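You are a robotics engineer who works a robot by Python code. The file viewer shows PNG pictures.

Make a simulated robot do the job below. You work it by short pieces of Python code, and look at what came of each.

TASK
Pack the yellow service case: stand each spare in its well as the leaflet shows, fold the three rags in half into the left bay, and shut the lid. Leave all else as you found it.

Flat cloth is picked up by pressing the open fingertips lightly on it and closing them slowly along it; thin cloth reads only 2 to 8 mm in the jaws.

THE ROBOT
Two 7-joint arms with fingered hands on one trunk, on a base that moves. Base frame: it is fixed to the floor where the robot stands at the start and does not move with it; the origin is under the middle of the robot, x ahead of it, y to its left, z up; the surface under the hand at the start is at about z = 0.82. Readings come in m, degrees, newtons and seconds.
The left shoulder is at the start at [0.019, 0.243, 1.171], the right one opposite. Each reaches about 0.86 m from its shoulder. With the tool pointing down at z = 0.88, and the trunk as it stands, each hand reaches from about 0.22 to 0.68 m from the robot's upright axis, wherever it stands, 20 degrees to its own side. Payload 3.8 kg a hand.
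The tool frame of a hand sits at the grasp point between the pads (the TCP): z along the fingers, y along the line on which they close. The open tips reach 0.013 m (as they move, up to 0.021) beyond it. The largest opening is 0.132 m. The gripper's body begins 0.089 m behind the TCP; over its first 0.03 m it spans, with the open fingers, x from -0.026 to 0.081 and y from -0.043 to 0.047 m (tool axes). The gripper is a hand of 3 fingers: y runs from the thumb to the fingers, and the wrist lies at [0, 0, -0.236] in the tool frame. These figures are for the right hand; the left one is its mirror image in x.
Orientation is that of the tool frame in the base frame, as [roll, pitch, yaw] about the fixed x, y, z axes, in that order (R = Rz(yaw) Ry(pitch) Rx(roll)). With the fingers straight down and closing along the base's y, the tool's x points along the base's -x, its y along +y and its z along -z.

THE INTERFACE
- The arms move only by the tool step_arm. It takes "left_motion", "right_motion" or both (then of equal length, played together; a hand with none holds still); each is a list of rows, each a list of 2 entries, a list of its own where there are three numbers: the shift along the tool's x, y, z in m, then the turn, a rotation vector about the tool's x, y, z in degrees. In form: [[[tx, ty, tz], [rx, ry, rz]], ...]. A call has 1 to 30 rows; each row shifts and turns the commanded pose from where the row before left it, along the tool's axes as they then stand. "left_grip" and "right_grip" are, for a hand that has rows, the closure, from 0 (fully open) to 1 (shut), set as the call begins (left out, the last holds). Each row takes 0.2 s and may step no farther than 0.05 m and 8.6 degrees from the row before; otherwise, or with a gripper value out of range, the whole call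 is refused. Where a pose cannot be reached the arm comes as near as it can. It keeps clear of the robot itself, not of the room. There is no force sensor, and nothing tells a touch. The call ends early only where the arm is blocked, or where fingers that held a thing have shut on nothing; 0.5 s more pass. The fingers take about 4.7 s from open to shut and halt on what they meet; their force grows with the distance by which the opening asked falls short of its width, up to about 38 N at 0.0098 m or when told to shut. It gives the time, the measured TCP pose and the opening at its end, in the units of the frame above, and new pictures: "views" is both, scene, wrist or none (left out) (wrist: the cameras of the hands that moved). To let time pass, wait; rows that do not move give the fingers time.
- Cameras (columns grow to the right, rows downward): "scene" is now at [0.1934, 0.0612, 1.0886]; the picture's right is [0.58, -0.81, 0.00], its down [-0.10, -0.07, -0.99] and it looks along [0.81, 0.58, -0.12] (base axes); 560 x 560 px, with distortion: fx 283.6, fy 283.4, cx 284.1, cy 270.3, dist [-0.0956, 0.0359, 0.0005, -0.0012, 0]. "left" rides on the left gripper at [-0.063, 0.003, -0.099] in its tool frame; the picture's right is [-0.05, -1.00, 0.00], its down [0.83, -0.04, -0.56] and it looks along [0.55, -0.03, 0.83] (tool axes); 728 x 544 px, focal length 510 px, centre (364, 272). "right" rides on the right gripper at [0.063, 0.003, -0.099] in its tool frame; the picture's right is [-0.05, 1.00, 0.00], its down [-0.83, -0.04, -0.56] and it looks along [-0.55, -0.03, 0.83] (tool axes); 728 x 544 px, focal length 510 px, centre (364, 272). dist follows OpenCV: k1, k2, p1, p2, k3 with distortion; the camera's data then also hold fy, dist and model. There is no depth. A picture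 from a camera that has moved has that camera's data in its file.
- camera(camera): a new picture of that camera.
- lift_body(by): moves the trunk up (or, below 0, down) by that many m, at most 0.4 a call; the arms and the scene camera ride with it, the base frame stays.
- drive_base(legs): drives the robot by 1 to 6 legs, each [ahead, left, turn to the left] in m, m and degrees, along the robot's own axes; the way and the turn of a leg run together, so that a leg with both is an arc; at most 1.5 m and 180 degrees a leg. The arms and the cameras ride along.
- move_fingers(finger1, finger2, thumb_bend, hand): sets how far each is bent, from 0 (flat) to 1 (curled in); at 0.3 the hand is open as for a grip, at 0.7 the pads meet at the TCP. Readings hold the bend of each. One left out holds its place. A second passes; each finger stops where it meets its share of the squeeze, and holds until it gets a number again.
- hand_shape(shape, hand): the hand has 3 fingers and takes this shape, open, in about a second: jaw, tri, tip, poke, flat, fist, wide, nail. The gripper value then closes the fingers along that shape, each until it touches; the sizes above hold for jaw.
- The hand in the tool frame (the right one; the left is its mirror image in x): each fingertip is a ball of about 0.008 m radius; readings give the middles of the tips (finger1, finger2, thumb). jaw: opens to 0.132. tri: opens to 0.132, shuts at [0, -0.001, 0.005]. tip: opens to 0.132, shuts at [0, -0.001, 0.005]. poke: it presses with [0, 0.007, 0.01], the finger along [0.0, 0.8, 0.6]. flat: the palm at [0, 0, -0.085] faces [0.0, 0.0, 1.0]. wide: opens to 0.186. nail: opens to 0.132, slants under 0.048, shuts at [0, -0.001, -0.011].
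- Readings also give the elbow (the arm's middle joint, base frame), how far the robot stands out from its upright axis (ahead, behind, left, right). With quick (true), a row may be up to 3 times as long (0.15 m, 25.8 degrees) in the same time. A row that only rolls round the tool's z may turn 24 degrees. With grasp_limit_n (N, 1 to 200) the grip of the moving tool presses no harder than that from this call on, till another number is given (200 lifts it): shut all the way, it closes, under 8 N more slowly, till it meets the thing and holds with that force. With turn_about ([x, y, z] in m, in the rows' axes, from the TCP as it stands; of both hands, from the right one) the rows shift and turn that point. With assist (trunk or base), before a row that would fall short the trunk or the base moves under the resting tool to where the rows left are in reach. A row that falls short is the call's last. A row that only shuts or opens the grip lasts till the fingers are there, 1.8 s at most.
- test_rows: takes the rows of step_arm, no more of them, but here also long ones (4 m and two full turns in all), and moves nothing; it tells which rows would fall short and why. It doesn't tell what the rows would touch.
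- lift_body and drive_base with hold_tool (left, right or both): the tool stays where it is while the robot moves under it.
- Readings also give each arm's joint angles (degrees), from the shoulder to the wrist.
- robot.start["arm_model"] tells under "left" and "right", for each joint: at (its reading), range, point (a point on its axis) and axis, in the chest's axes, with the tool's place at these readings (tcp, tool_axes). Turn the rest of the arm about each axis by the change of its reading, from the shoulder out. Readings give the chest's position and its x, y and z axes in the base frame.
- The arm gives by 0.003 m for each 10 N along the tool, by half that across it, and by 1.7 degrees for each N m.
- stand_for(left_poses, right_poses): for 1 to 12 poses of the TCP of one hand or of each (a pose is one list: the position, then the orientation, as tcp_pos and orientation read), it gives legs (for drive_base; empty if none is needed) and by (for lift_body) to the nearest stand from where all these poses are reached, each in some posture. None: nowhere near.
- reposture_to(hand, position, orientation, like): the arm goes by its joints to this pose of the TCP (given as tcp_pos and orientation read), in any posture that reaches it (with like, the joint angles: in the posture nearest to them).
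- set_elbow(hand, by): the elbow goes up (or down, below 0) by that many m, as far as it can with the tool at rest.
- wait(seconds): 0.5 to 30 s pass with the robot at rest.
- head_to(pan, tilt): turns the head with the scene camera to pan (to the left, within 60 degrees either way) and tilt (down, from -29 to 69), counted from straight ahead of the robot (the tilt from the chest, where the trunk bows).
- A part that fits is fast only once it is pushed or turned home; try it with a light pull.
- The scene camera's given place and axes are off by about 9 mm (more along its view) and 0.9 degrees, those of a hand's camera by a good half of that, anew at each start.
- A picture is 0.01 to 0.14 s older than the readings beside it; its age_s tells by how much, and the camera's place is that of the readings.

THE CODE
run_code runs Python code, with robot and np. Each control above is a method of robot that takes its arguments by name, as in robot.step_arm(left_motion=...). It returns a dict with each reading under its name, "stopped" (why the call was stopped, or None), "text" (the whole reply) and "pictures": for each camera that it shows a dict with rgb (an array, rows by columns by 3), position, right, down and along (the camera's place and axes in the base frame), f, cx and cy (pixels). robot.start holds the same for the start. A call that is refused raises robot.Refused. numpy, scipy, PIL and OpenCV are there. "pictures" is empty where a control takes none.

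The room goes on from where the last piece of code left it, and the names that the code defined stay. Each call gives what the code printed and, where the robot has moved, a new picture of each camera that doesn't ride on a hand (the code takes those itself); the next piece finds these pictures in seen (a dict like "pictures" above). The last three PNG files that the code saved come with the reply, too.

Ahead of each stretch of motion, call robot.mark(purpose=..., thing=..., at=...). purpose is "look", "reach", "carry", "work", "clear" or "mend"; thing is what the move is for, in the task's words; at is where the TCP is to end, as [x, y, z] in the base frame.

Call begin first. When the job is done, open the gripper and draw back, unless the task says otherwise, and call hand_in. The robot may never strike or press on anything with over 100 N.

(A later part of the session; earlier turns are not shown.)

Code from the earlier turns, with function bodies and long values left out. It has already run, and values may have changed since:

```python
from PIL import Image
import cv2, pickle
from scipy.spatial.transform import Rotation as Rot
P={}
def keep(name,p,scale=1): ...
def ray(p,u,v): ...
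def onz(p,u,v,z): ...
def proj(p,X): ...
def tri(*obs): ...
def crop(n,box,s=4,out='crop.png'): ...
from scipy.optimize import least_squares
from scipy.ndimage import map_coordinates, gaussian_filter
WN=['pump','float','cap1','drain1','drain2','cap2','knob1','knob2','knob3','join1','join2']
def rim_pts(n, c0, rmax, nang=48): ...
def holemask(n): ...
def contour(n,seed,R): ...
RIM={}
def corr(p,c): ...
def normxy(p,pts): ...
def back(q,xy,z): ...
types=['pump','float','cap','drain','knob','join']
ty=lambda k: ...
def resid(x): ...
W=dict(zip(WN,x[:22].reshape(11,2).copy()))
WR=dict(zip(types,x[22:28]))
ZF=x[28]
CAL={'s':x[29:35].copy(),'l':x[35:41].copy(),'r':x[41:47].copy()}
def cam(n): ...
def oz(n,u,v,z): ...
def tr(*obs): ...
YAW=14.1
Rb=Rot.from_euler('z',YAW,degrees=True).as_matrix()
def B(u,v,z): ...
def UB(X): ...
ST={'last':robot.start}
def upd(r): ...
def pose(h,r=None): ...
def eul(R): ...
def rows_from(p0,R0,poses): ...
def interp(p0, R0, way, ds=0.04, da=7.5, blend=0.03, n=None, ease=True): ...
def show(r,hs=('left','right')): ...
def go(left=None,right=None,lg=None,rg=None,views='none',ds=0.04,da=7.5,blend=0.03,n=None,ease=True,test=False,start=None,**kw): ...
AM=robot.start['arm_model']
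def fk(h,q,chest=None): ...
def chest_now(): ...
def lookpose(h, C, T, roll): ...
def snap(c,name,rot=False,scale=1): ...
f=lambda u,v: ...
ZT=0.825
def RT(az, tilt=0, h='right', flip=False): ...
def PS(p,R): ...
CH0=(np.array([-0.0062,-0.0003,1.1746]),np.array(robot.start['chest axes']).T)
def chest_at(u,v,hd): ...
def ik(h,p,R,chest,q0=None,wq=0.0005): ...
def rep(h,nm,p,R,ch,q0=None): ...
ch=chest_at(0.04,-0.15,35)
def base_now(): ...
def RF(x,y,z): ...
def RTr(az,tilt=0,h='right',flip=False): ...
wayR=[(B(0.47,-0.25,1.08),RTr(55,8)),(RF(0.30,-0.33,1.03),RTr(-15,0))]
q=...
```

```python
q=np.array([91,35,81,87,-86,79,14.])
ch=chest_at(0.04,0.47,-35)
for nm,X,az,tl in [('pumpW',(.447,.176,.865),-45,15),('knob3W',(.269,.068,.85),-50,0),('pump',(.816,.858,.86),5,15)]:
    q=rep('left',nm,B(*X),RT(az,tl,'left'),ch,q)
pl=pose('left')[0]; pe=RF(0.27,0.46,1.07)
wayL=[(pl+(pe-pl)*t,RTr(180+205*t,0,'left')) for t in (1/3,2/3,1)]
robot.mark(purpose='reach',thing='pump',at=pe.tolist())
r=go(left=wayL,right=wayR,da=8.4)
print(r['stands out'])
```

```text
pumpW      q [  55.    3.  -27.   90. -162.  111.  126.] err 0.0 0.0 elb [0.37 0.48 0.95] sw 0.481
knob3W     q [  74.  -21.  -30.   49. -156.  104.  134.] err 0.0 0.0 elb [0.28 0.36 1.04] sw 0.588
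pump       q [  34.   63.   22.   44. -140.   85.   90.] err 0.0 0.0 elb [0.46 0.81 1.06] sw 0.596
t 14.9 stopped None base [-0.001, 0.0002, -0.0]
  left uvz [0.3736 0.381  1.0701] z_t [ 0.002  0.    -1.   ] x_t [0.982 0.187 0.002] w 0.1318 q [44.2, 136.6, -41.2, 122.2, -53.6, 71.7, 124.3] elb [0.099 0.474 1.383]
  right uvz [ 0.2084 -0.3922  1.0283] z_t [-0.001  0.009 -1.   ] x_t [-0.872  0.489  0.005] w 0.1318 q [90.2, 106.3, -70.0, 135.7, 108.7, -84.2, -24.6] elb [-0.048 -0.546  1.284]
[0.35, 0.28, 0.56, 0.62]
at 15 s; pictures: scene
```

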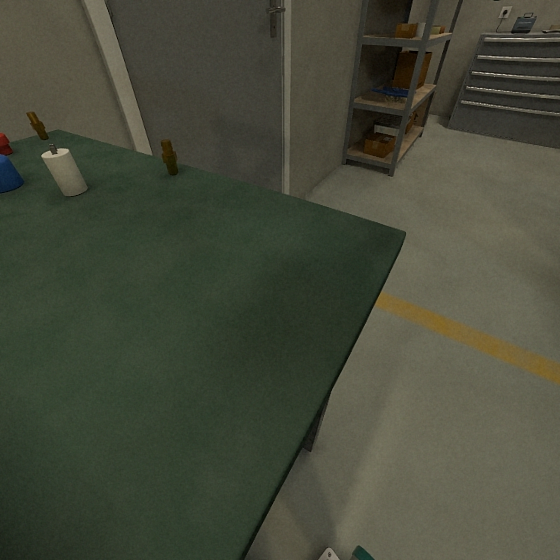

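```python
_=snap('left','l1',rot=True)
def leg_to(u,v,hd):
    b,h0=base_now(); d=Rot.from_euler('z',-h0,degrees=True).apply(B(u,v,0)-b)[:2]; th=np.radians(hd+YAW-h0)
    V=np.eye(2) if abs(th)<1e-4 else np.array([[np.sin(th),-(1-np.cos(th))],[1-np.cos(th),np.sin(th)]])/th
    a=np.linalg.solve(V,d); return [float(a[0]),float(a[1]),float(np.degrees(th))]
def showbase():
    b,h=base_now(); print('base uv',UB(b),'hd',h-YAW)
lg_=leg_to(0.04,0.47,-35); print(lg_)
robot.mark(purpose='reach',thing='pump',at=B(0.52,0.69,1.07).tolist())
r=upd(robot.drive_base(legs=[lg_])); show(r); showbase()
r=upd(robot.head_to(pan=55,tilt=28)); keep('s5',r['pictures']['scene'],2)
_=snap('left','l2',rot=True,scale=2)
```

```text
[-0.15875401760503163, 0.44658756861986404, -20.9]
t 19.4 stopped None base [-0.0731, 0.4603, -20.8]
  left uvz [0.5226 0.6874 1.0708] z_t [ 0.002 -0.    -1.   ] x_t [ 0.986 -0.168  0.002] w 0.1318 q [44.2, 136.6, -41.1, 122.2, -53.6, 71.7, 124.4] elb [0.299 0.871 1.383]
  right uvz [0.0971 0.0214 1.0286] z_t [ 0.002  0.006 -1.   ] x_t [-0.647  0.763  0.003] w 0.1318 q [90.2, 106.1, -69.9, 135.7, 108.6, -84.3, -24.6] elb [-0.197 -0.032  1.284]
base uv [0.0412 0.4642 0.    ] hd -34.9
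at 21 s; pictures: scene, l1.png, s5.png, l2.png
```

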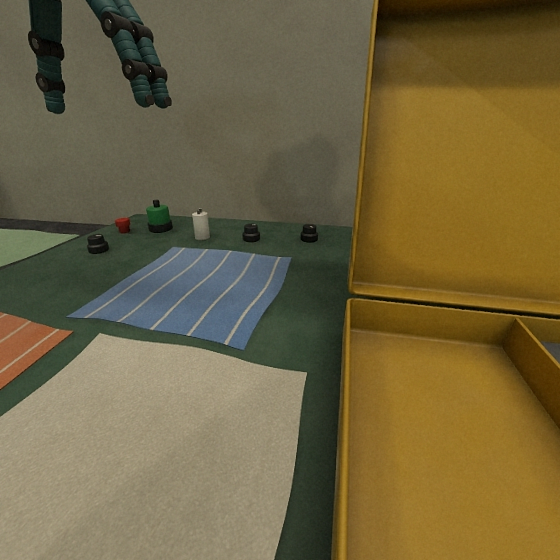

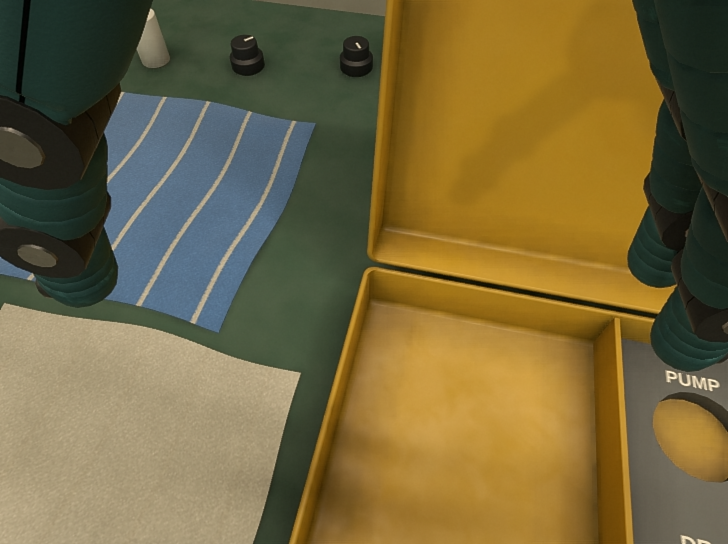

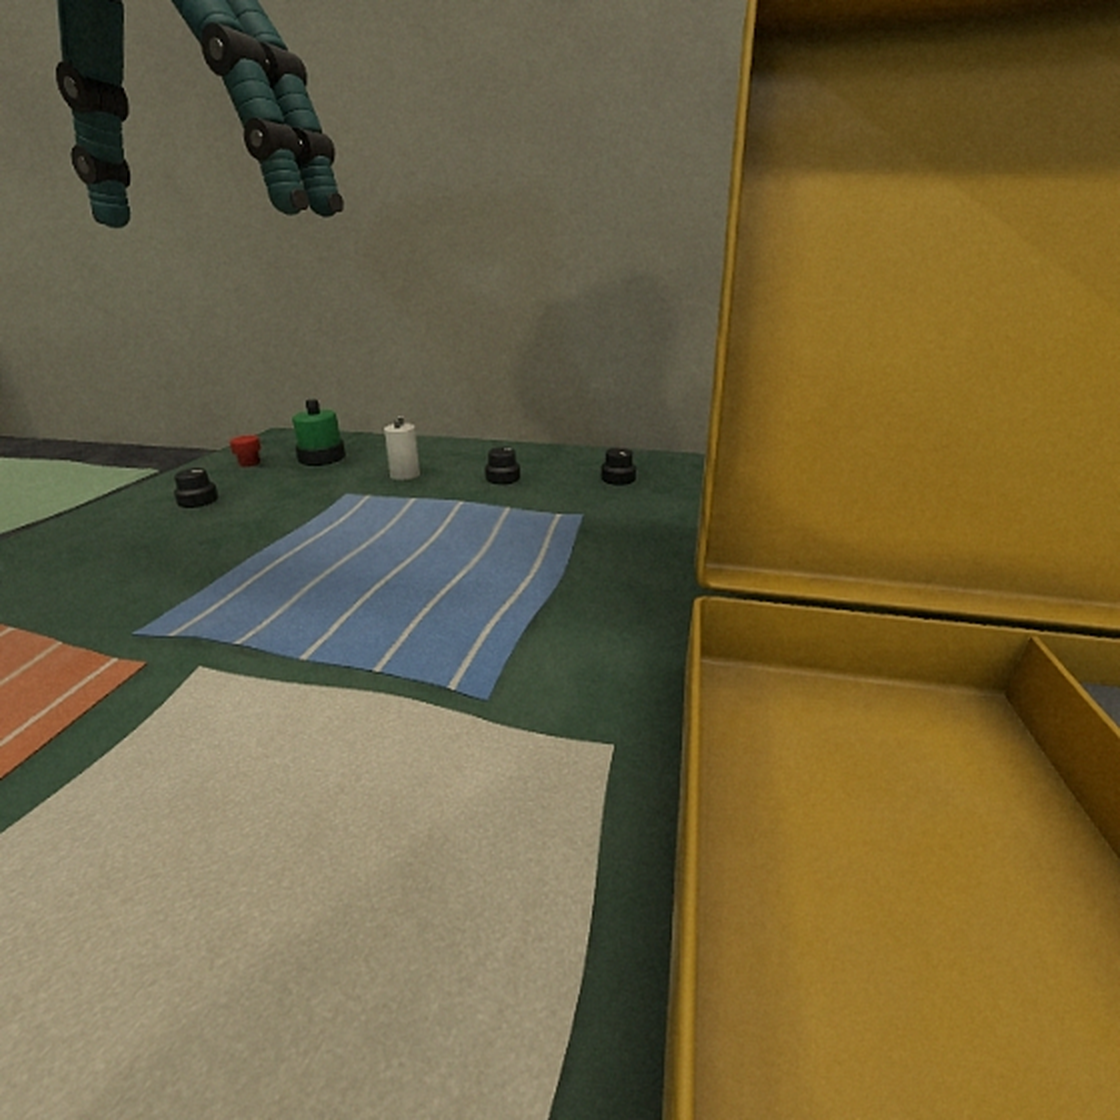

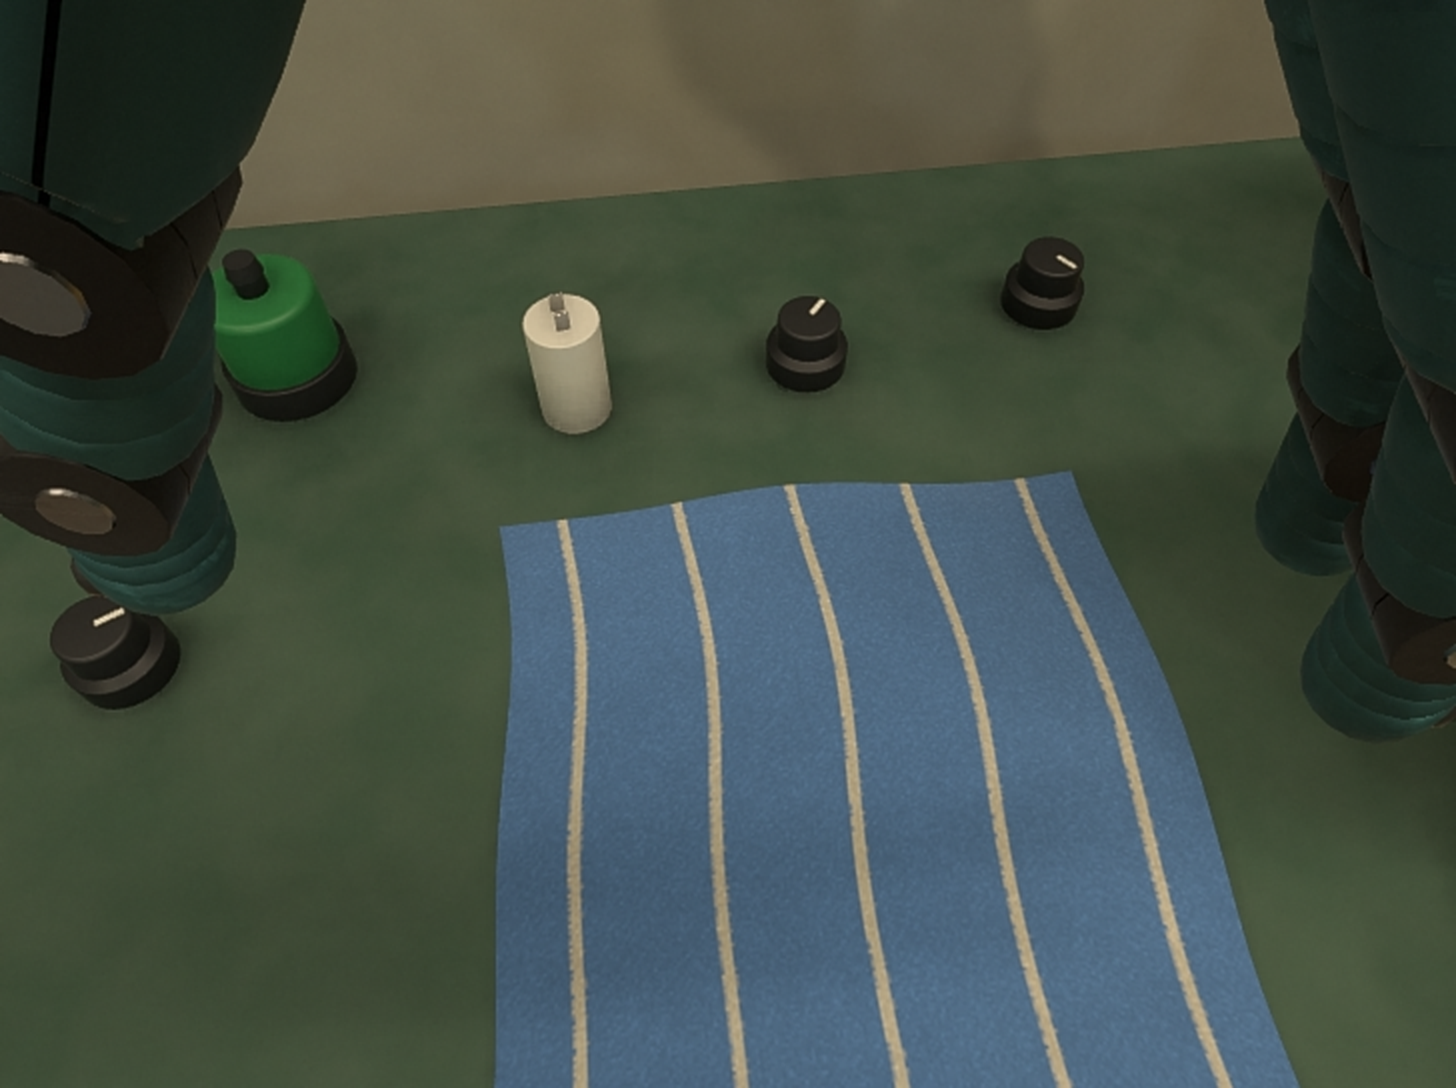

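```python
P['l0']['state']=robot.start; P['r0']['state']=robot.start
def tipsW(n):
    h='left' if n[0]=='l' else 'right'; st=P[n]['state']; p,R=pose(h,st)
    return p+np.array(st[h+'_fingertips'])@R.T
def sphere_outline(q,X,r,m=90):
    d=X-q['position']; L=np.linalg.norm(d); a=d/L; e1=np.cross(a,[0.3,0.2,1]); e1/=np.linalg.norm(e1); e2=np.cross(a,e1)
    t=np.linspace(0,2*np.pi,m); c=X-a*r*r/L; rr=r*np.sqrt(1-r*r/L/L)
    return proj(q,c+rr*(np.cos(t)[:,None]*e1+np.sin(t)[:,None]*e2))
def overlay(n,curves,s=2,gain=1.0,box=None,rot=None,out=None):
    img=P[n]['rgb']
    if box is None: box=(0,0,img.shape[1],img.shape[0])
    box=[int(max(0,box[0])),int(max(0,box[1])),int(min(img.shape[1],box[2])),int(min(img.shape[0],box[3]))]
    im=cv2.resize(np.ascontiguousarray(img[box[1]:box[3],box[0]:box[2]]),None,fx=s,fy=s,interpolation=cv2.INTER_CUBIC)
    im=(255*(np.clip(im/255.*1.0,0,1))**(1/gain)).astype(np.uint8)
    for pts,col in curves:
        for x,y in pts:
            if abs(x)<5000 and abs(y)<5000: cv2.circle(im,(int(round((x-box[0]+.5)*s-.5)),int(round((y-box[1]+.5)*s-.5))),1,col,-1)
    if rot is None: rot=n[0] in 'lr'
    if rot: im=im[::-1,::-1]
    Image.fromarray(np.ascontiguousarray(im)).save(out or 'ov_'+n+'.png'); return im
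for n in ['l2','r1']:
    cv=[(sphere_outline(P[n],X,0.008),(255,0,0)) for X in tipsW(n)]+[(sphere_outline(cam(n),X,0.008),(255,255,0)) for X in tipsW(n)]
    overlay(n,cv,gain=1.6)
```

```text
at 21 s; pictures: ov_l2.png, ov_r1.png
```

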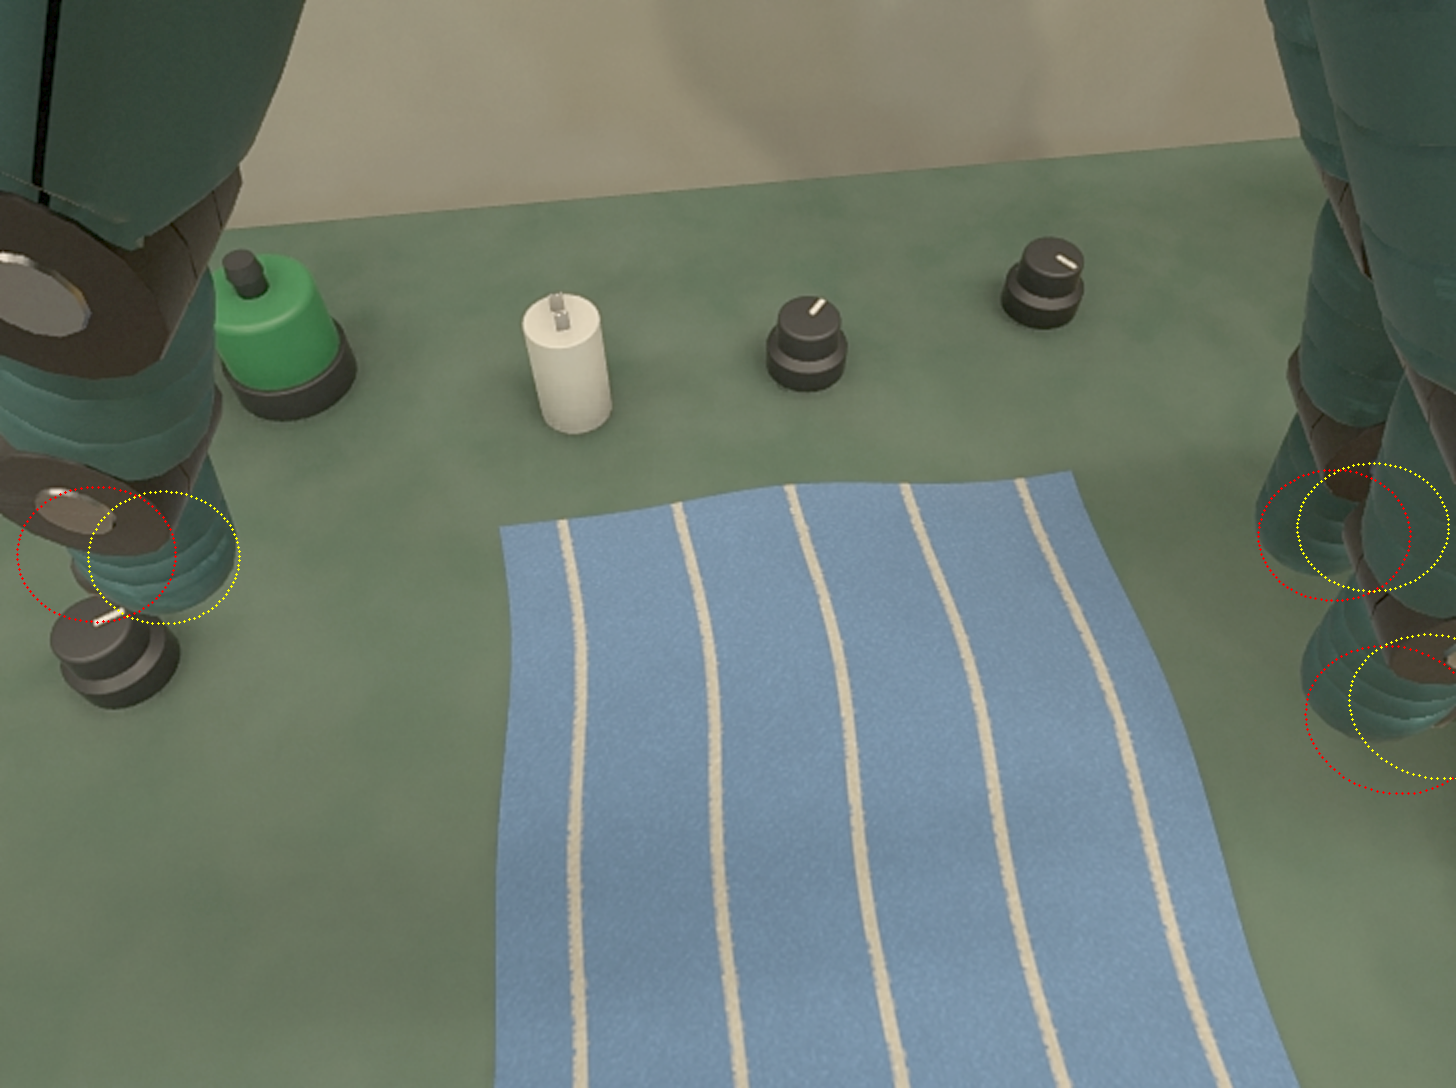

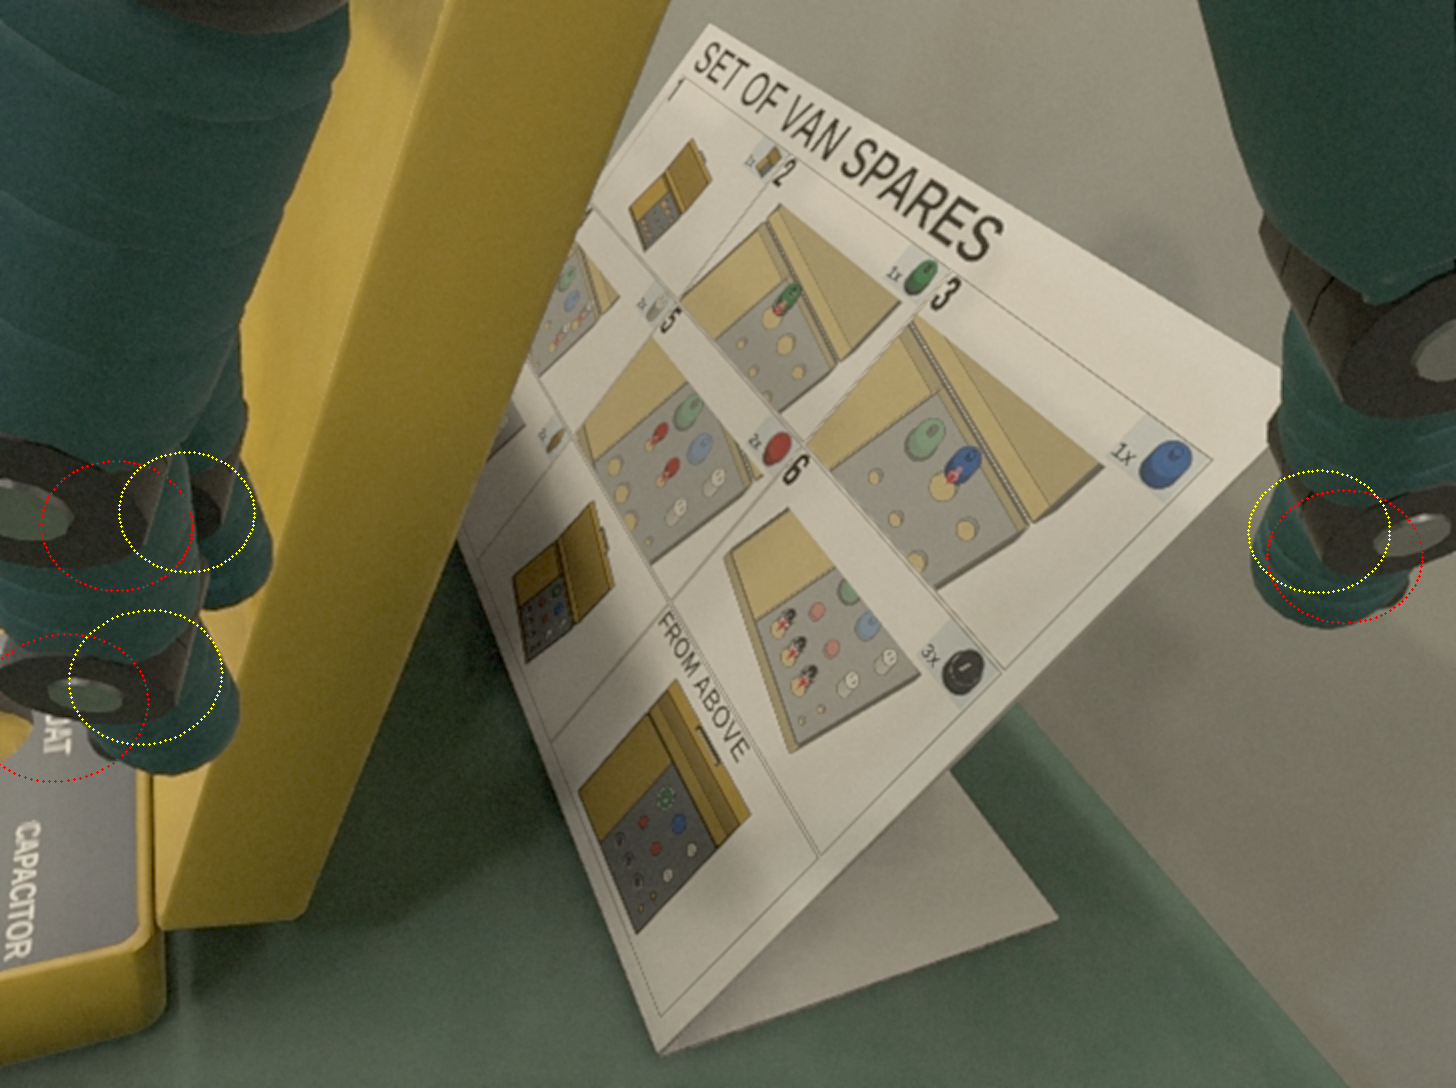

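```python
def un(u,v,s=2,rot=True):
    u=(u+.5)/s-.5; v=(v+.5)/s-.5
    return (727-u,543-v) if rot else (u,v)
def refine_edge(n,pts,c,w=4):
    img=gaussian_filter(P[n]['rgb'].astype(float),(0.7,0.7,0)); out=[]
    for p_ in pts:
        d=np.array(p_)-c; d/=np.linalg.norm(d); t=np.arange(-w,w+.01,.1)
        pr=np.stack([map_coordinates(img[:,:,k],[p_[1]+t*d[1],p_[0]+t*d[0]],order=3,mode='nearest') for k in range(3)],1)
        g=np.linalg.norm(np.gradient(pr,axis=0),axis=1); out.append(np.array(p_)+t[np.argmax(g)]*d)
    return np.array(out)
TIP={('l2',2):([(236,545),(228,572),(205,598),(170,612),(145,611)],(160,545)),
('l2',1):([(1256,515),(1262,545),(1285,566),(1320,575)],(1330,515)),
('l2',0):([(1302,675),(1310,705),(1340,732),(1380,741)],(1385,672)),
('r1',1):([(272,560),(262,588),(235,606),(212,610)],(200,548)),
('r1',0):([(239,715),(232,742),(205,767),(165,775)],(160,710)),
('r1',2):([(1252,560),(1260,592),(1290,620),(1330,629),(1365,622)],(1325,565))}
TIPP={k:refine_edge(k[0],[un(*a) for a in v[0]],np.array(un(*v[1])),2) for k,v in TIP.items()}
for n in ['l2','r1']: print(P[n]['state'][('left' if n[0]=='l' else 'right')+'_fingertips'])
def sub(n,u,v,w=3):
    g=cv2.cvtColor(P[n]['rgb'],cv2.COLOR_RGB2GRAY); c=np.array([[[u,v]]],np.float32)
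    c2=cv2.cornerSubPix(g,c.copy(),(w,w),(-1,-1),(3,30,0.01))[0,0]
    return (n,float(c2[0]),float(c2[1])) if np.linalg.norm(c2-[u,v])<2 else (n,u,v)
S=lambda n,u,v:sub(n,*un(u,v,2,False)); H2=lambda n,u,v:sub(n,*un(u,v,2,True)); H1=lambda n,u,v:sub(n,*un(u,v,1,True))
TIES=[[('s1',426/2,578/2),('s2',1008/2,628/2),('r0',401,162),('s3',889/2,167/2),('s0',443,451)],
      [('s1',708/2,483/2),('r0',183,326),('s4',111/2,306/2)],
      [S('s1',692,431),S('s4',116,260),sub('r0',223,506)],
      [S('s1',498,527),S('s3',958,167),sub('r0',379.5,305),sub('s0',470,416),S('s2',1069,601),H2('r1',660,1053)],
      [('s2',569/2,521/2),('s3',410/2,100/2),('s0',220,400),('s5',*un(1036,638,2,False)),('l1',*un(617,319,1))],
      [S('s2',349,421),S('s3',90,26),S('s5',346,494),H2('l2',500,527)],
      [('s2',92/2,832/2),('l0',564,287)],
      [S('s5',583,515),H2('l2',1072,471),H1('l1',315,123)],
      [S('s5',490,699),H1('l1',220,332),S('l0',369,125)],
      [S('s5',614,744),H1('l1',301,373),S('l0',557,132)],
      [S('s5',201,667),H1('l1',4,304),S('s2',180,484)],
      [S('s5',134,633),S('s2',170,468)],
      [('s5',*un(312,402,2,False)),('l2',*un(240,262)),('s2',*un(351,358,2,False))],
      [('s1',306,222.5),('r0',280.5,400.5)]]
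def bundle():
    views=sorted({k[0] for k in RIM}|{o[0] for t in TIES for o in t}|{k[0] for k in TIPP})
    hv=[n for n in views if n[0] in 'lr']
    NX={k:normxy(P[k[0]],v) for k,v in RIM.items()}; NT={k:normxy(P[k[0]],v) for k,v in TIPP.items()}
    nT=len(TIES)
    def unpack(x): return x[:22].reshape(11,2),x[22:28],x[28],{'s':x[29:35],'l':x[35:41],'r':x[41:47]},x[47],x[48:48+3*nT].reshape(-1,3),dict(zip(hv,x[48+3*nT:].reshape(-1,6)))
    def resid(x):
        W_,rr,z0,C,rt,T,E=unpack(x)
        Q0={n:corr(P[n],C[n[0]]) for n in views}; Q={n:(corr(Q0[n],E[n]) if n in E else Q0[n]) for n in views}
        out=[]
        for (n,k),xy in NX.items():
            X=back(Q[n],xy,z0)[:,:2]; out.append((np.linalg.norm(X-W_[WN.index(k)],axis=1)-rr[types.index(ty(k))])/0.0012)
        for t,obs in zip(T,TIES):
            for n,u,v in obs: out.append((proj(Q[n],t)[0]-[u,v])/1.0)
        for (n,i),xy in NT.items():
            q=Q0[n]; d=q['along']+xy[:,:1]*q['right']+xy[:,1:]*q['down']; d/=np.linalg.norm(d,axis=1)[:,None]
            out.append((np.linalg.norm(np.cross(d,tipsW(n)[i]-q['position']),axis=1)-rt)/0.0004)
        out+= [C['s']/np.r_[[.007]*3,[.012]*3],C['l']/np.r_[[.004]*3,[.007]*3],C['r']/np.r_[[.004]*3,[.007]*3],[(rt-0.008)/0.0005]]
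        for n in hv: out.append(E[n]/np.r_[[.002]*3,[.004]*3])
        return np.concatenate(out)
    x0=np.r_[np.array([W[k] for k in WN]).ravel(),[WR[t] for t in types],ZF,CAL['s'],CAL['l'],CAL['r'],0.008,np.array([tr(*o)[0] for o in TIES]).ravel(),np.zeros(6*len(hv))]
    s=least_squares(resid,x0,x_scale=0.01,loss='soft_l1',max_nfev=25)
    return unpack(s.x),s
(W_,rr,z0,C,rt,T,E),s=bundle()
print(s.cost,len(s.fun),'z0',z0,'rt',rt,rr); print(C); print(UB(T)); print(E); print(UB(np.c_[W_,np.zeros(11)])[:,:2].T)
```

```text
[[-0.0121, 0.0737, 0.0056], [0.0121, 0.0739, 0.0052], [0.0003, -0.0746, 0.0033]]
[[0.0119, 0.0734, 0.0047], [-0.0125, 0.0742, 0.0048], [-0.0002, -0.0749, 0.0044]]
81.59851170274638 2155 z0 0.8421732908013292 rt 0.008018121103941749 [0.0288 0.024  0.0171 0.0131 0.0201 0.0087]
{'s': array([-0.0062,  0.006 ,  0.0162,  0.021 , -0.0095, -0.0082]), 'l': array([ 0.0048, -0.0023, -0.0077, -0.0047, -0.007 ,  0.0151]), 'r': array([ 0.0043,  0.0025, -0.0126,  0.0014,  0.0018,  0.006 ])}
[[ 0.5146 -0.033   0.8693]
 [ 0.6006 -0.2555  0.8753]
 [ 0.935  -0.3972  0.8207]
 [ 0.6679 -0.0927  0.8254]
 [ 0.5121  0.2361  0.8671]
 [ 0.72    0.7634  0.8198]
 [ 0.2113  0.2364  0.8677]
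 [ 0.7136  0.5135  0.8227]
 [ 0.4608  0.5199  0.822 ]
 [ 0.443   0.448   0.8219]
 [ 0.4465  0.6965  0.8245]
 [ 0.4674  0.7725  0.8208]
 [ 0.8163  0.8558  0.8916]
 [ 0.7147 -0.2104  0.8758]]
{'l0': array([-0.0014, -0.0006, -0.0021,  0.0048, -0.0025, -0.0069]), 'l1': array([-0.0005,  0.002 , -0.0022, -0.003 ,  0.0002, -0.0015]), 'l2': array([ 0.    ,  0.0023, -0.    , -0.0035,  0.    ,  0.0004]), 'r0': array([-0.0002, -0.0007,  0.0014,  0.0005, -0.001 , -0.0003]), 'r1': array([-0.0006, -0.002 , -0.0007,  0.0033, -0.0007, -0.0005])}
[[0.4518 0.4517 0.4517 0.3616 0.3615 0.3615 0.2714 0.2714 0.2714 0.2994 0.2512]
 [0.1788 0.0965 0.0184 0.1785 0.0963 0.0182 0.1952 0.1321 0.0691 0.0081 0.008 ]]
at 21 s; pictures: none, as the robot has not moved
```

```python
W=dict(zip(WN,W_.copy())); WR=dict(zip(types,rr)); ZF=float(z0); CAL={k:v.copy() for k,v in C.items()}; ZT=0.821
def circ(c,r,m=72,R=np.eye(3)):
    t=np.linspace(0,2*np.pi,m,endpoint=False); return np.asarray(c)+r*(np.cos(t)[:,None]*R[:,0]+np.sin(t)[:,None]*R[:,1])
def zoom(n,box,s,out,gain=1.5,rot=None):
    # box in the turned picture's 1x pixels
    img=P[n]['rgb']; rot=(n[0] in 'lr') if rot is None else rot
    if rot: img=img[::-1,::-1]
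    im=cv2.resize(np.ascontiguousarray(img[box[1]:box[3],box[0]:box[2]]),None,fx=s,fy=s,interpolation=cv2.INTER_CUBIC)
    Image.fromarray((255*(im/255.)**(1/gain)).astype(np.uint8)).save(out)
zoom('l2',(90,110,450,230),4,'z1.png',1.8)
zoom('s5',(70,190,230,265),8,'z2.png',1.6)
print(UB(oz('l2',*un(575,410),ZT)),UB(oz('l2',*un(806,362),ZT)),UB(oz('l2',*un(1040,300),ZT)),UB(oz('l2',*un(122,662),ZT)),UB(oz('l2',*un(295,372),ZT)))
print('cap top',UB(tr(('l2',*un(562,321)),('s5',*un(400,425,2,False)))[0]))
print('knob top',UB(tr(('l2',*un(809,317)),('s5',*un(502,451,2,False)),('l1',*un(244,41,1)))[0]))
print('drain top',UB(tr(('s5',*un(245,438,2,False)),('s2',*un(310,382,2,False)))[0]), UB(oz('s5',*un(249,462,2,False),ZT)))
```

```text
[0.7749 0.7279 0.821 ] [0.7904 0.6177 0.821 ] [0.8164 0.4946 0.821 ] [0.6689 0.9085 0.821 ] [0.8165 0.8576 0.821 ]
cap top [0.774  0.7248 0.8791]
knob top [0.7913 0.6166 0.8505]
drain top [0.7825 0.9327 0.8524] [0.7887 0.9408 0.821 ]
at 21 s; pictures: z1.png, z2.png
```

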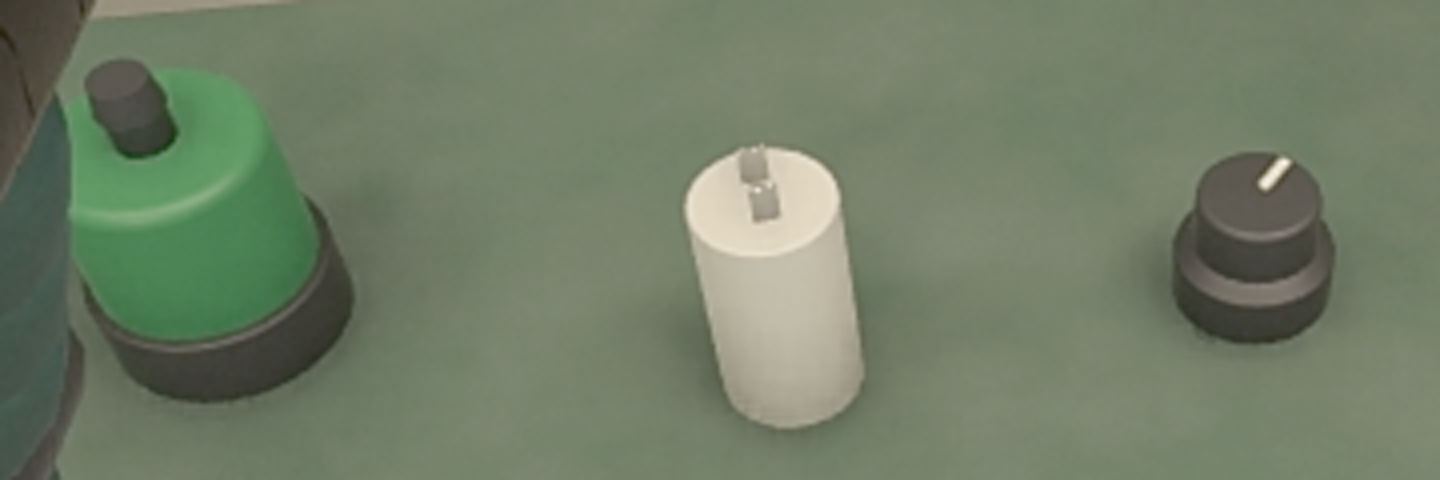

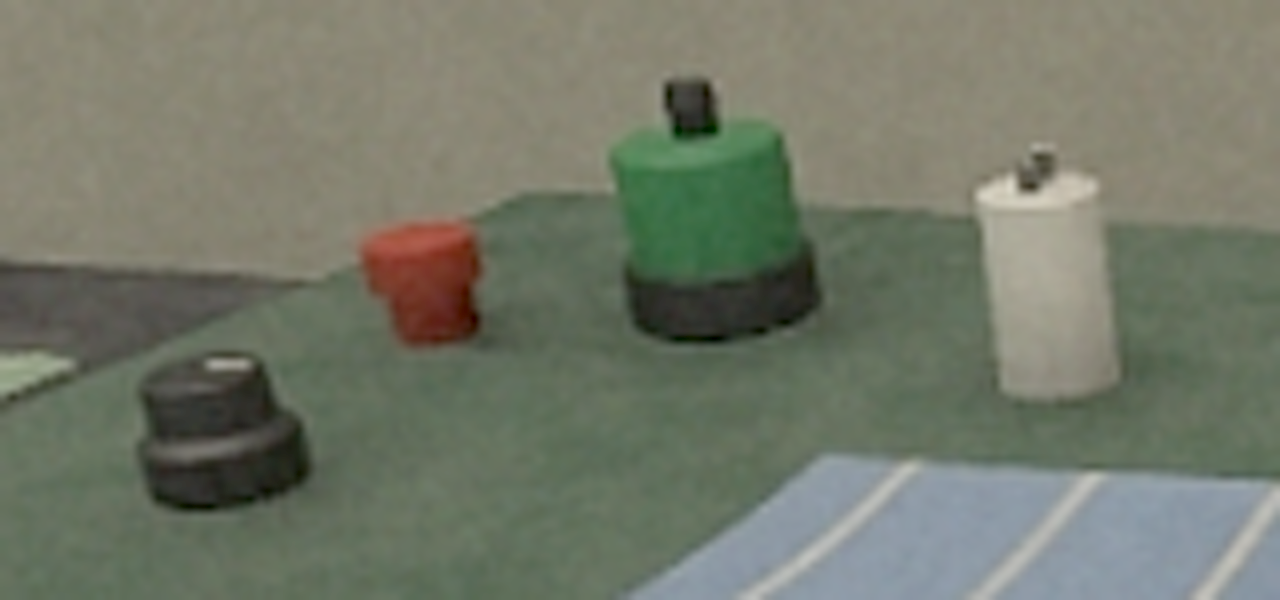

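```python
def zp(pts,box,s,rot=True):
    pts=(np.array(pts,float)+.5)/s-.5+box[:2]
    return np.array([727,543])-pts if rot else pts
def cfit(n,pts,z,r=None):
    X=back(cam(n),normxy(P[n],pts),z)[:,:2]
    f=lambda x:np.linalg.norm(X-x[:2],axis=1)-(x[2] if r is None else r)
    c0=X.mean(0); d=c0-cam(n)['position'][:2]; c0=c0+d/np.linalg.norm(d)*0.005
    s=least_squares(f,np.r_[c0,0.015],x_scale=.01); return s.x[:2],(s.x[2] if r is None else r),np.abs(s.fun).max()
def zfit(n,pts,c,z):
    xy=normxy(P[n],pts)
    s=least_squares(lambda x:np.linalg.norm(back(cam(n),xy,x[0])[:,:2]-c,axis=1)-x[1],[z,0.015],x_scale=.01); return s.x[0]-ZT,s.x[1],np.abs(s.fun).max()
bx=np.array([90,110,450,230])
c,r_,e=cfit('l2',zp([(124,368),(160,393),(215,401),(280,382),(330,345),(353,300)],bx,4),ZT); print('pump',UB(np.r_[c,0]),r_,e); cp=c
print(zfit('l2',zp([(105,320),(170,346),(240,338),(300,303),(329,255)],bx,4),c,0.835))
print(zfit('l2',zp([(72,210),(120,220),(190,205),(245,165),(262,115),(230,78)],bx,4),c,0.875))
print(zfit('l2',zp([(86,85),(120,59),(153,78),(120,102)],bx,4),c,0.89))
c,r_,e=cfit('l2',zp([(724,398),(750,420),(790,427),(830,416),(862,385)],bx,4),ZT); print('cap',UB(np.r_[c,0]),r_,e)
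print(zfit('l2',zp([(686,208),(715,162),(790,150),(840,195),(810,243),(760,256),(710,243)],bx,4),c,0.875))
c,r_,e=cfit('l2',zp([(1175,295),(1200,327),(1252,341),(1300,328),(1330,290)],bx,4),ZT); print('knob',UB(np.r_[c,0]),r_,e)
print(zfit('l2',zp([(1174,255),(1200,292),(1252,305),(1305,290),(1334,250)],bx,4),c,0.835))
print(zfit('l2',zp([(1196,197),(1258,152),(1321,195),(1260,240)],bx,4),c,0.85))
# depth of the wells from the floor's outline
for n,pts,k in [('s2',[(560,1020),(580,985),(615,973),(650,985),(674,1020)],'knob3'),('s3',[(442,525),(465,495),(500,486),(535,496),(552,520)],'knob3')]:
    print(zfit(n,[un(*a,2,False) for a in pts],W[k],0.826))
```

```text
pump [0.8143 0.8568 0.    ] 0.027575590071357695 0.0004006162730926764
(np.float64(0.01577574852397501), np.float64(0.026349717803095616), np.float64(0.0007730943644789802))
(np.float64(0.05225160386986427), np.float64(0.023809162808636108), np.float64(0.0004987440407716592))
(np.float64(0.06837620483447227), np.float64(0.006821708008604147), np.float64(0.00048703260094670915))
cap [0.778  0.7275 0.    ] 0.017008887482402004 9.77535799455212e-05
(np.float64(0.05245711551666976), np.float64(0.01600865278530363), np.float64(0.0006508390296773147))
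knob [0.7912 0.618  0.    ] 0.01872037597871382 0.00036734686823296225
(np.float64(0.011736721096984648), np.float64(0.01867938253006068), np.float64(0.0008425084857898897))
(np.float64(0.02777303283851884), np.float64(0.014163815711995844), np.float64(6.459848667514888e-05))
(np.float64(0.011157111035556166), np.float64(0.01705477426828462), np.float64(0.0029355386542433866))
(np.float64(0.009747106159627927), np.float64(0.018682221237338127), np.float64(0.0004203837186897534))
at 21 s; pictures: none, as the robot has not moved
```

```python
Rg=RT(12,15,'left'); cpump=cp.copy()
pg=np.r_[cpump,ZT+0.040]-0.012*Rg[:,2]
ph=pg+B(-0.015,0,0.055)
go(left=[(ph,Rg),(pg,Rg)],test=True)
robot.mark(purpose='reach',thing='pump',at=pg.tolist())
r=go(left=[(ph+B(-0.05,-0.02,0.04),Rg),(ph,Rg)],lg=0.40)
print(r['left_fingertips'],r['chest position'])
_=snap('left','l3',rot=True,scale=2)
```

```text
12 rows; every row is in reach
left fingertips at the last pose, as now bent (base frame): [[0.602, 0.957, 0.865], [0.622, 0.967, 0.871], [0.546, 1.095, 0.869]]
t 23.9 stopped None base [-0.0731, 0.4605, -20.8]
  left uvz [0.7958 0.8557 0.9278] z_t [ 0.254  0.052 -0.966] x_t [0.945 0.201 0.259] w 0.0775 q [39.7, 95.1, -44.2, 57.2, -81.5, 66.0, 112.4] elb [0.441 0.86  1.2  ]
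[[-0.0117, 0.0471, 0.0042], [0.0125, 0.0469, 0.0048], [0.0, -0.0491, 0.0048]] [-0.0812, 0.4608, 1.1746]
at 24 s; pictures: scene, l3.png
```

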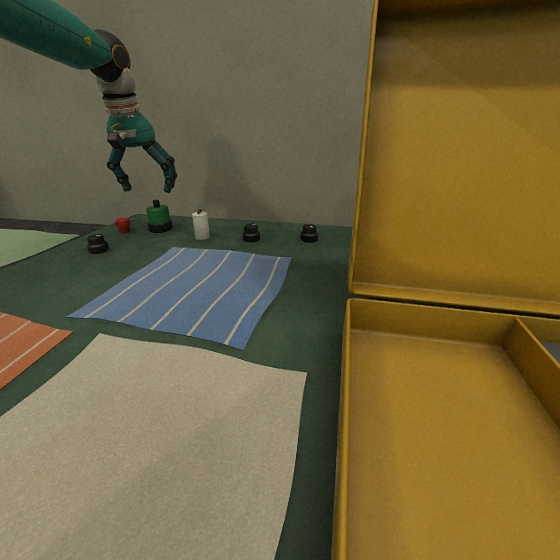

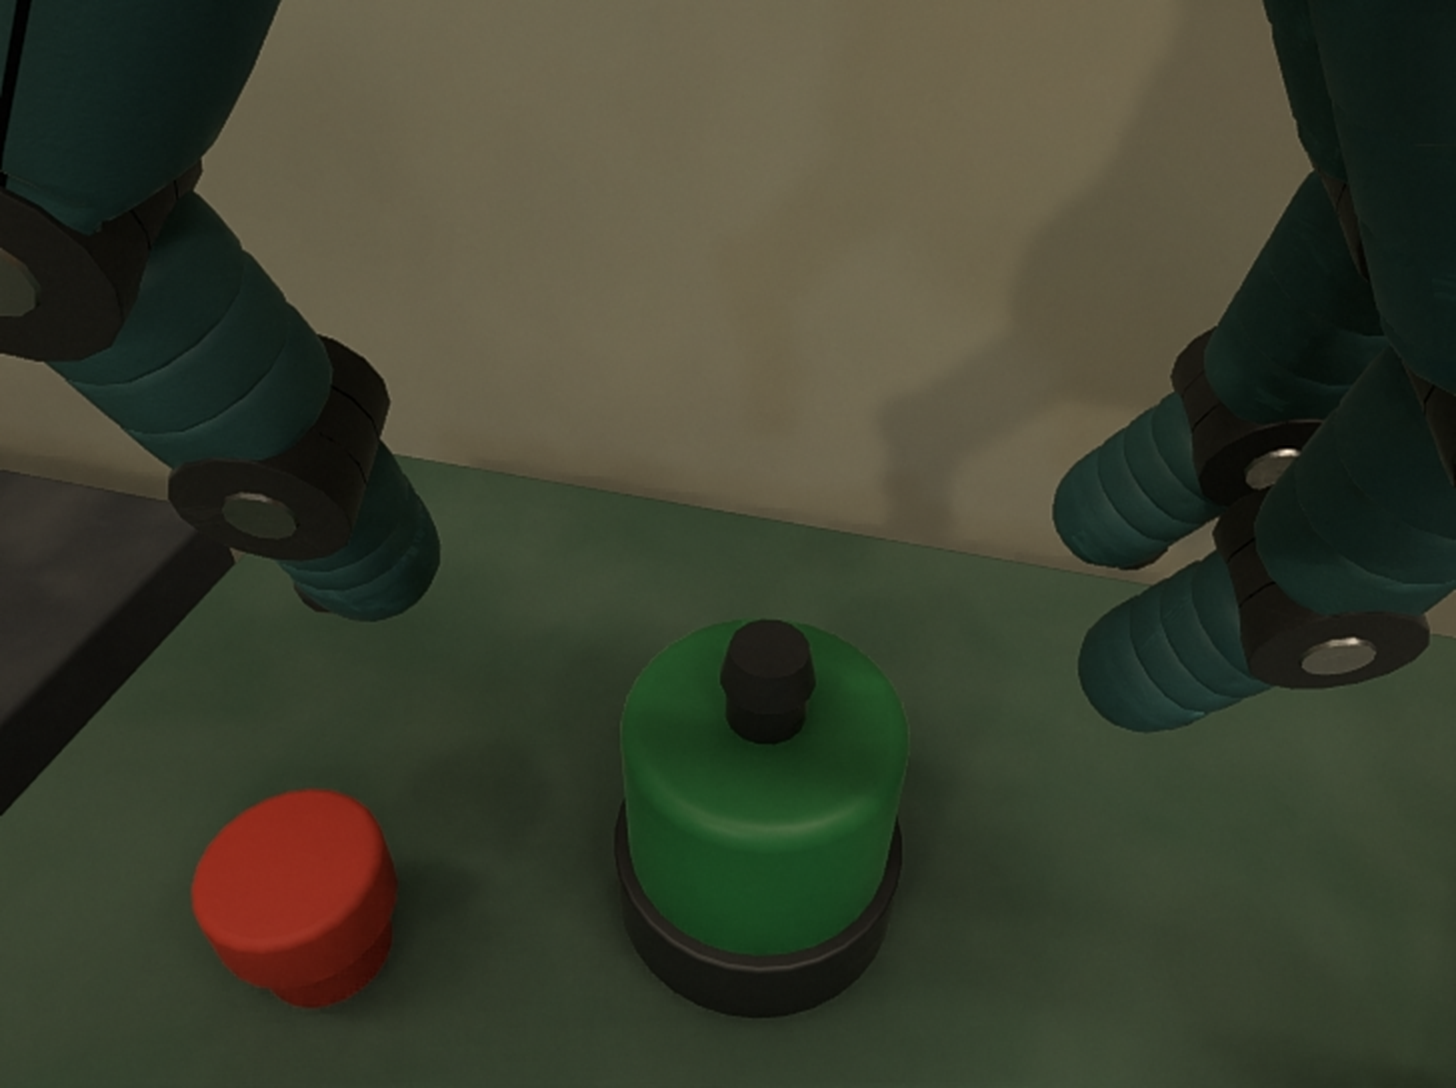

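```python
U=lambda pts:np.array([un(*a) for a in pts])
c,r_,e=cfit('l3',U([(630,935),(660,975),(710,1008),(760,1017),(820,1003),(865,965),(884,932)]),ZT); print('pump',UB(np.r_[c,0]),r_,e); cp3=c
print(zfit('l3',U([(616,850),(640,915),(700,957),(760,969),(830,950),(880,905),(902,850)]),c,0.835))
print(zfit('l3',U([(725,655),(768,620),(811,652),(768,684)]),c,0.89))
print(zfit('l3',U([(621,730),(650,663),(720,625),(840,637),(890,680),(908,740)]),c,0.87))
print('nipple',[UB(a) if i==0 else a for i,a in enumerate(tr(('l3',*un(768,652)),('l2',*zp([(120,80)],bx,4)[0])))])
c,r_,e=cfit('l3',U([(272,990),(290,1002),(320,1006),(355,994),(380,970),(391,945)]),ZT); print('drain',UB(np.r_[c,0]),r_,e)
dt=U([(192,890),(210,843),(260,803),(320,790),(365,802),(385,845),(360,905),(300,943),(240,950),(203,928)])
print(zfit('l3',dt,c,0.85)); print(UB(np.r_[cfit('l3',dt,ZT+.029)[0],0]),cfit('l3',dt,ZT+.029)[1:])
print(zfit('l3',U([(225,970),(270,989),(320,981),(370,943),(396,895)]),c,0.84))
cv=[(sphere_outline(cam('l3'),X,0.008),(255,255,0)) for X in tipsW('l3')]
cv+=[(proj(cam('l3'),circ(np.r_[cp3,ZT+z],r_)),(255,0,255)) for z,r_ in [(0,.026),(.016,.026),(.052,.023)]]
_=overlay('l3',cv,gain=1.5)
```

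```text
pump [0.8148 0.8573 0.    ] 0.02710970733153418 0.00028990967399860484
(np.float64(0.018714700047112398), np.float64(0.02726002493250958), np.float64(0.0006535378594043281))
(np.float64(0.06901277530610173), np.float64(0.006919337948443948), np.float64(7.050180141367126e-05))
(np.float64(0.05148717668725333), np.float64(0.02440537216853234), np.float64(0.00038805103252932335))
nipple [array([0.8172, 0.8575, 0.8872]), [0.0001, 0.0001]]
drain [0.7813 0.934  0.    ] 0.011841272288191245 0.00014814781197324337
(np.float64(0.028552755864010182), np.float64(0.01593450454877523), np.float64(0.00030454412367654504))
[0.7812 0.9337 0.    ] (np.float64(0.015896091464312718), np.float64(0.0003718773416929756))
(np.float64(0.0172854568064027), np.float64(0.016463733973287122), np.float64(0.0003738552905834906))
at 24 s; pictures: ov_l3.png
```

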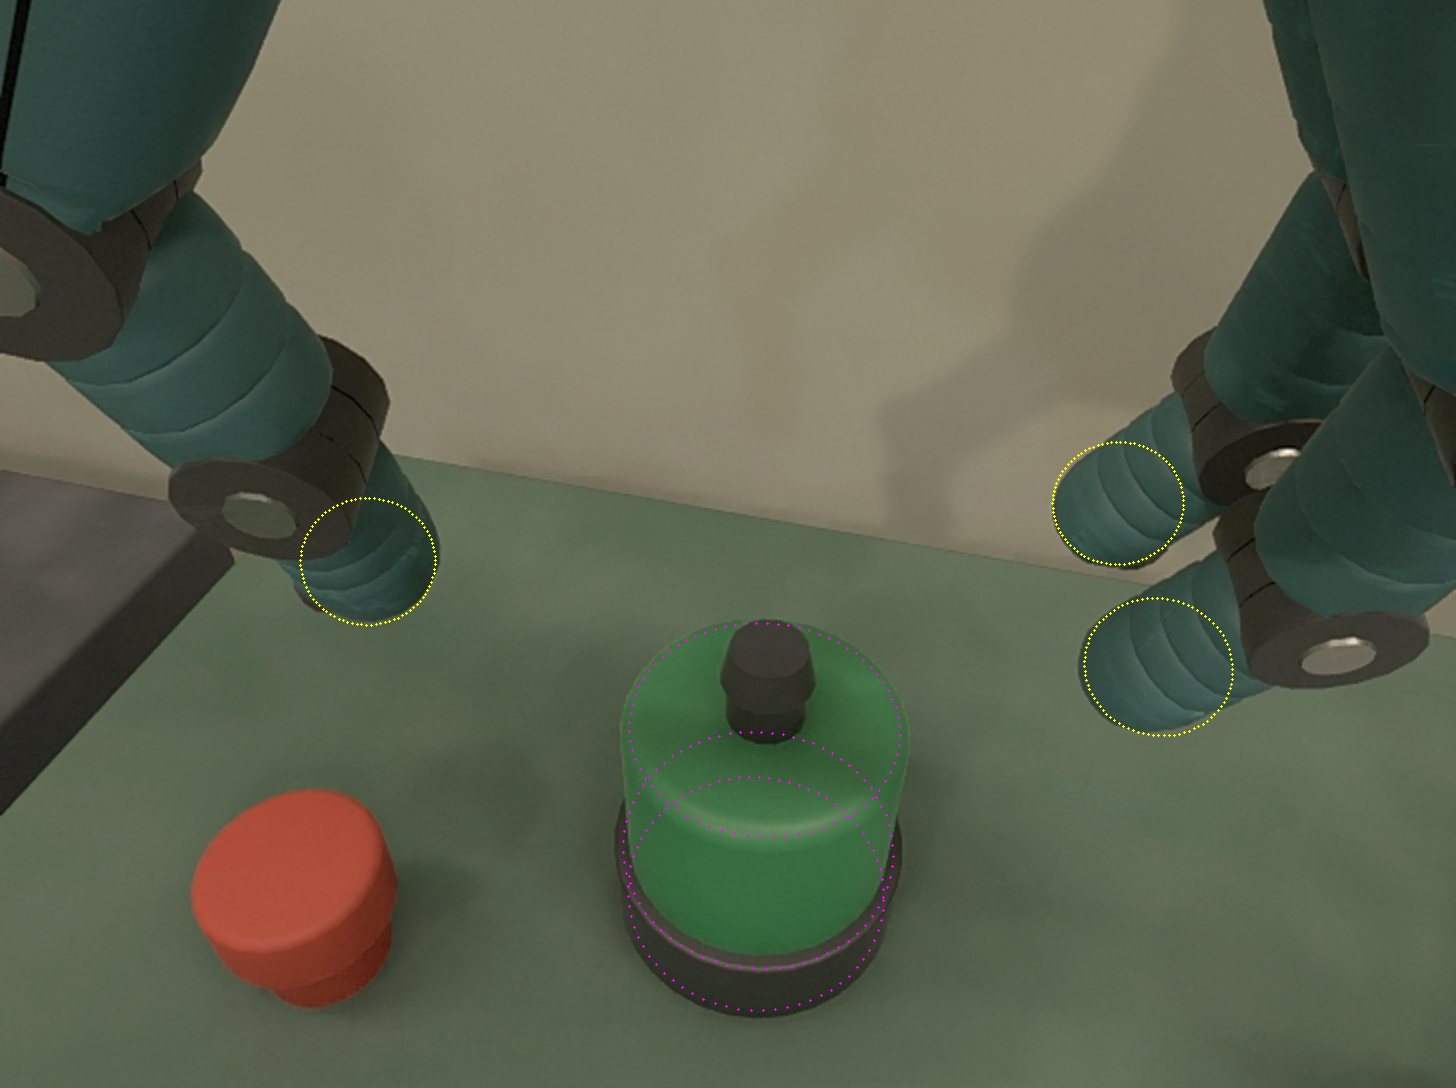

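```python
Z=lambda dz:np.array([0,0,dz])
def gpose(c,ztip,R,yoff=0.0): return np.r_[c,ztip]-0.005*R[:,2]-yoff*R[:,1]
def grip(h,g,lim=None,nrows=1):
    a={h+'_motion':[[[0,0,0],[0,0,0]]]*nrows,h+'_grip':g}
    if lim is not None: a['grasp_limit_n']=lim
    r=upd(robot.step_arm(**a)); print('t',r['time_s'],r['stopped'],'w',r[h+'_grip_width'],r[h+'_fingertips'],UB(pose(h)[0])); return r
pg=gpose(cp3,ZT+0.036,Rg,0.0)
r=go(left=[(pg+Z(0.025),Rg),(pg,Rg)],ds=0.025,blend=0.015)
r=grip('left',1.0,12)
_=snap('left','l4',rot=True,scale=2)
```

```text
t 25.2 stopped None base [-0.0731, 0.4606, -20.8]
  left uvz [0.8134 0.8571 0.8614] z_t [ 0.256  0.056 -0.965] x_t [0.944 0.199 0.262] w 0.0775 q [41.8, 84.9, -45.9, 45.6, -85.0, 62.4, 107.6] elb [0.46  0.835 1.152]
t 27.3 None w 0.0424 [[-0.0123, 0.0291, 0.0048], [0.012, 0.0299, 0.005], [0.0003, -0.0285, 0.0035]] [0.8138 0.8573 0.8615]
at 27 s; pictures: scene, l4.png
```

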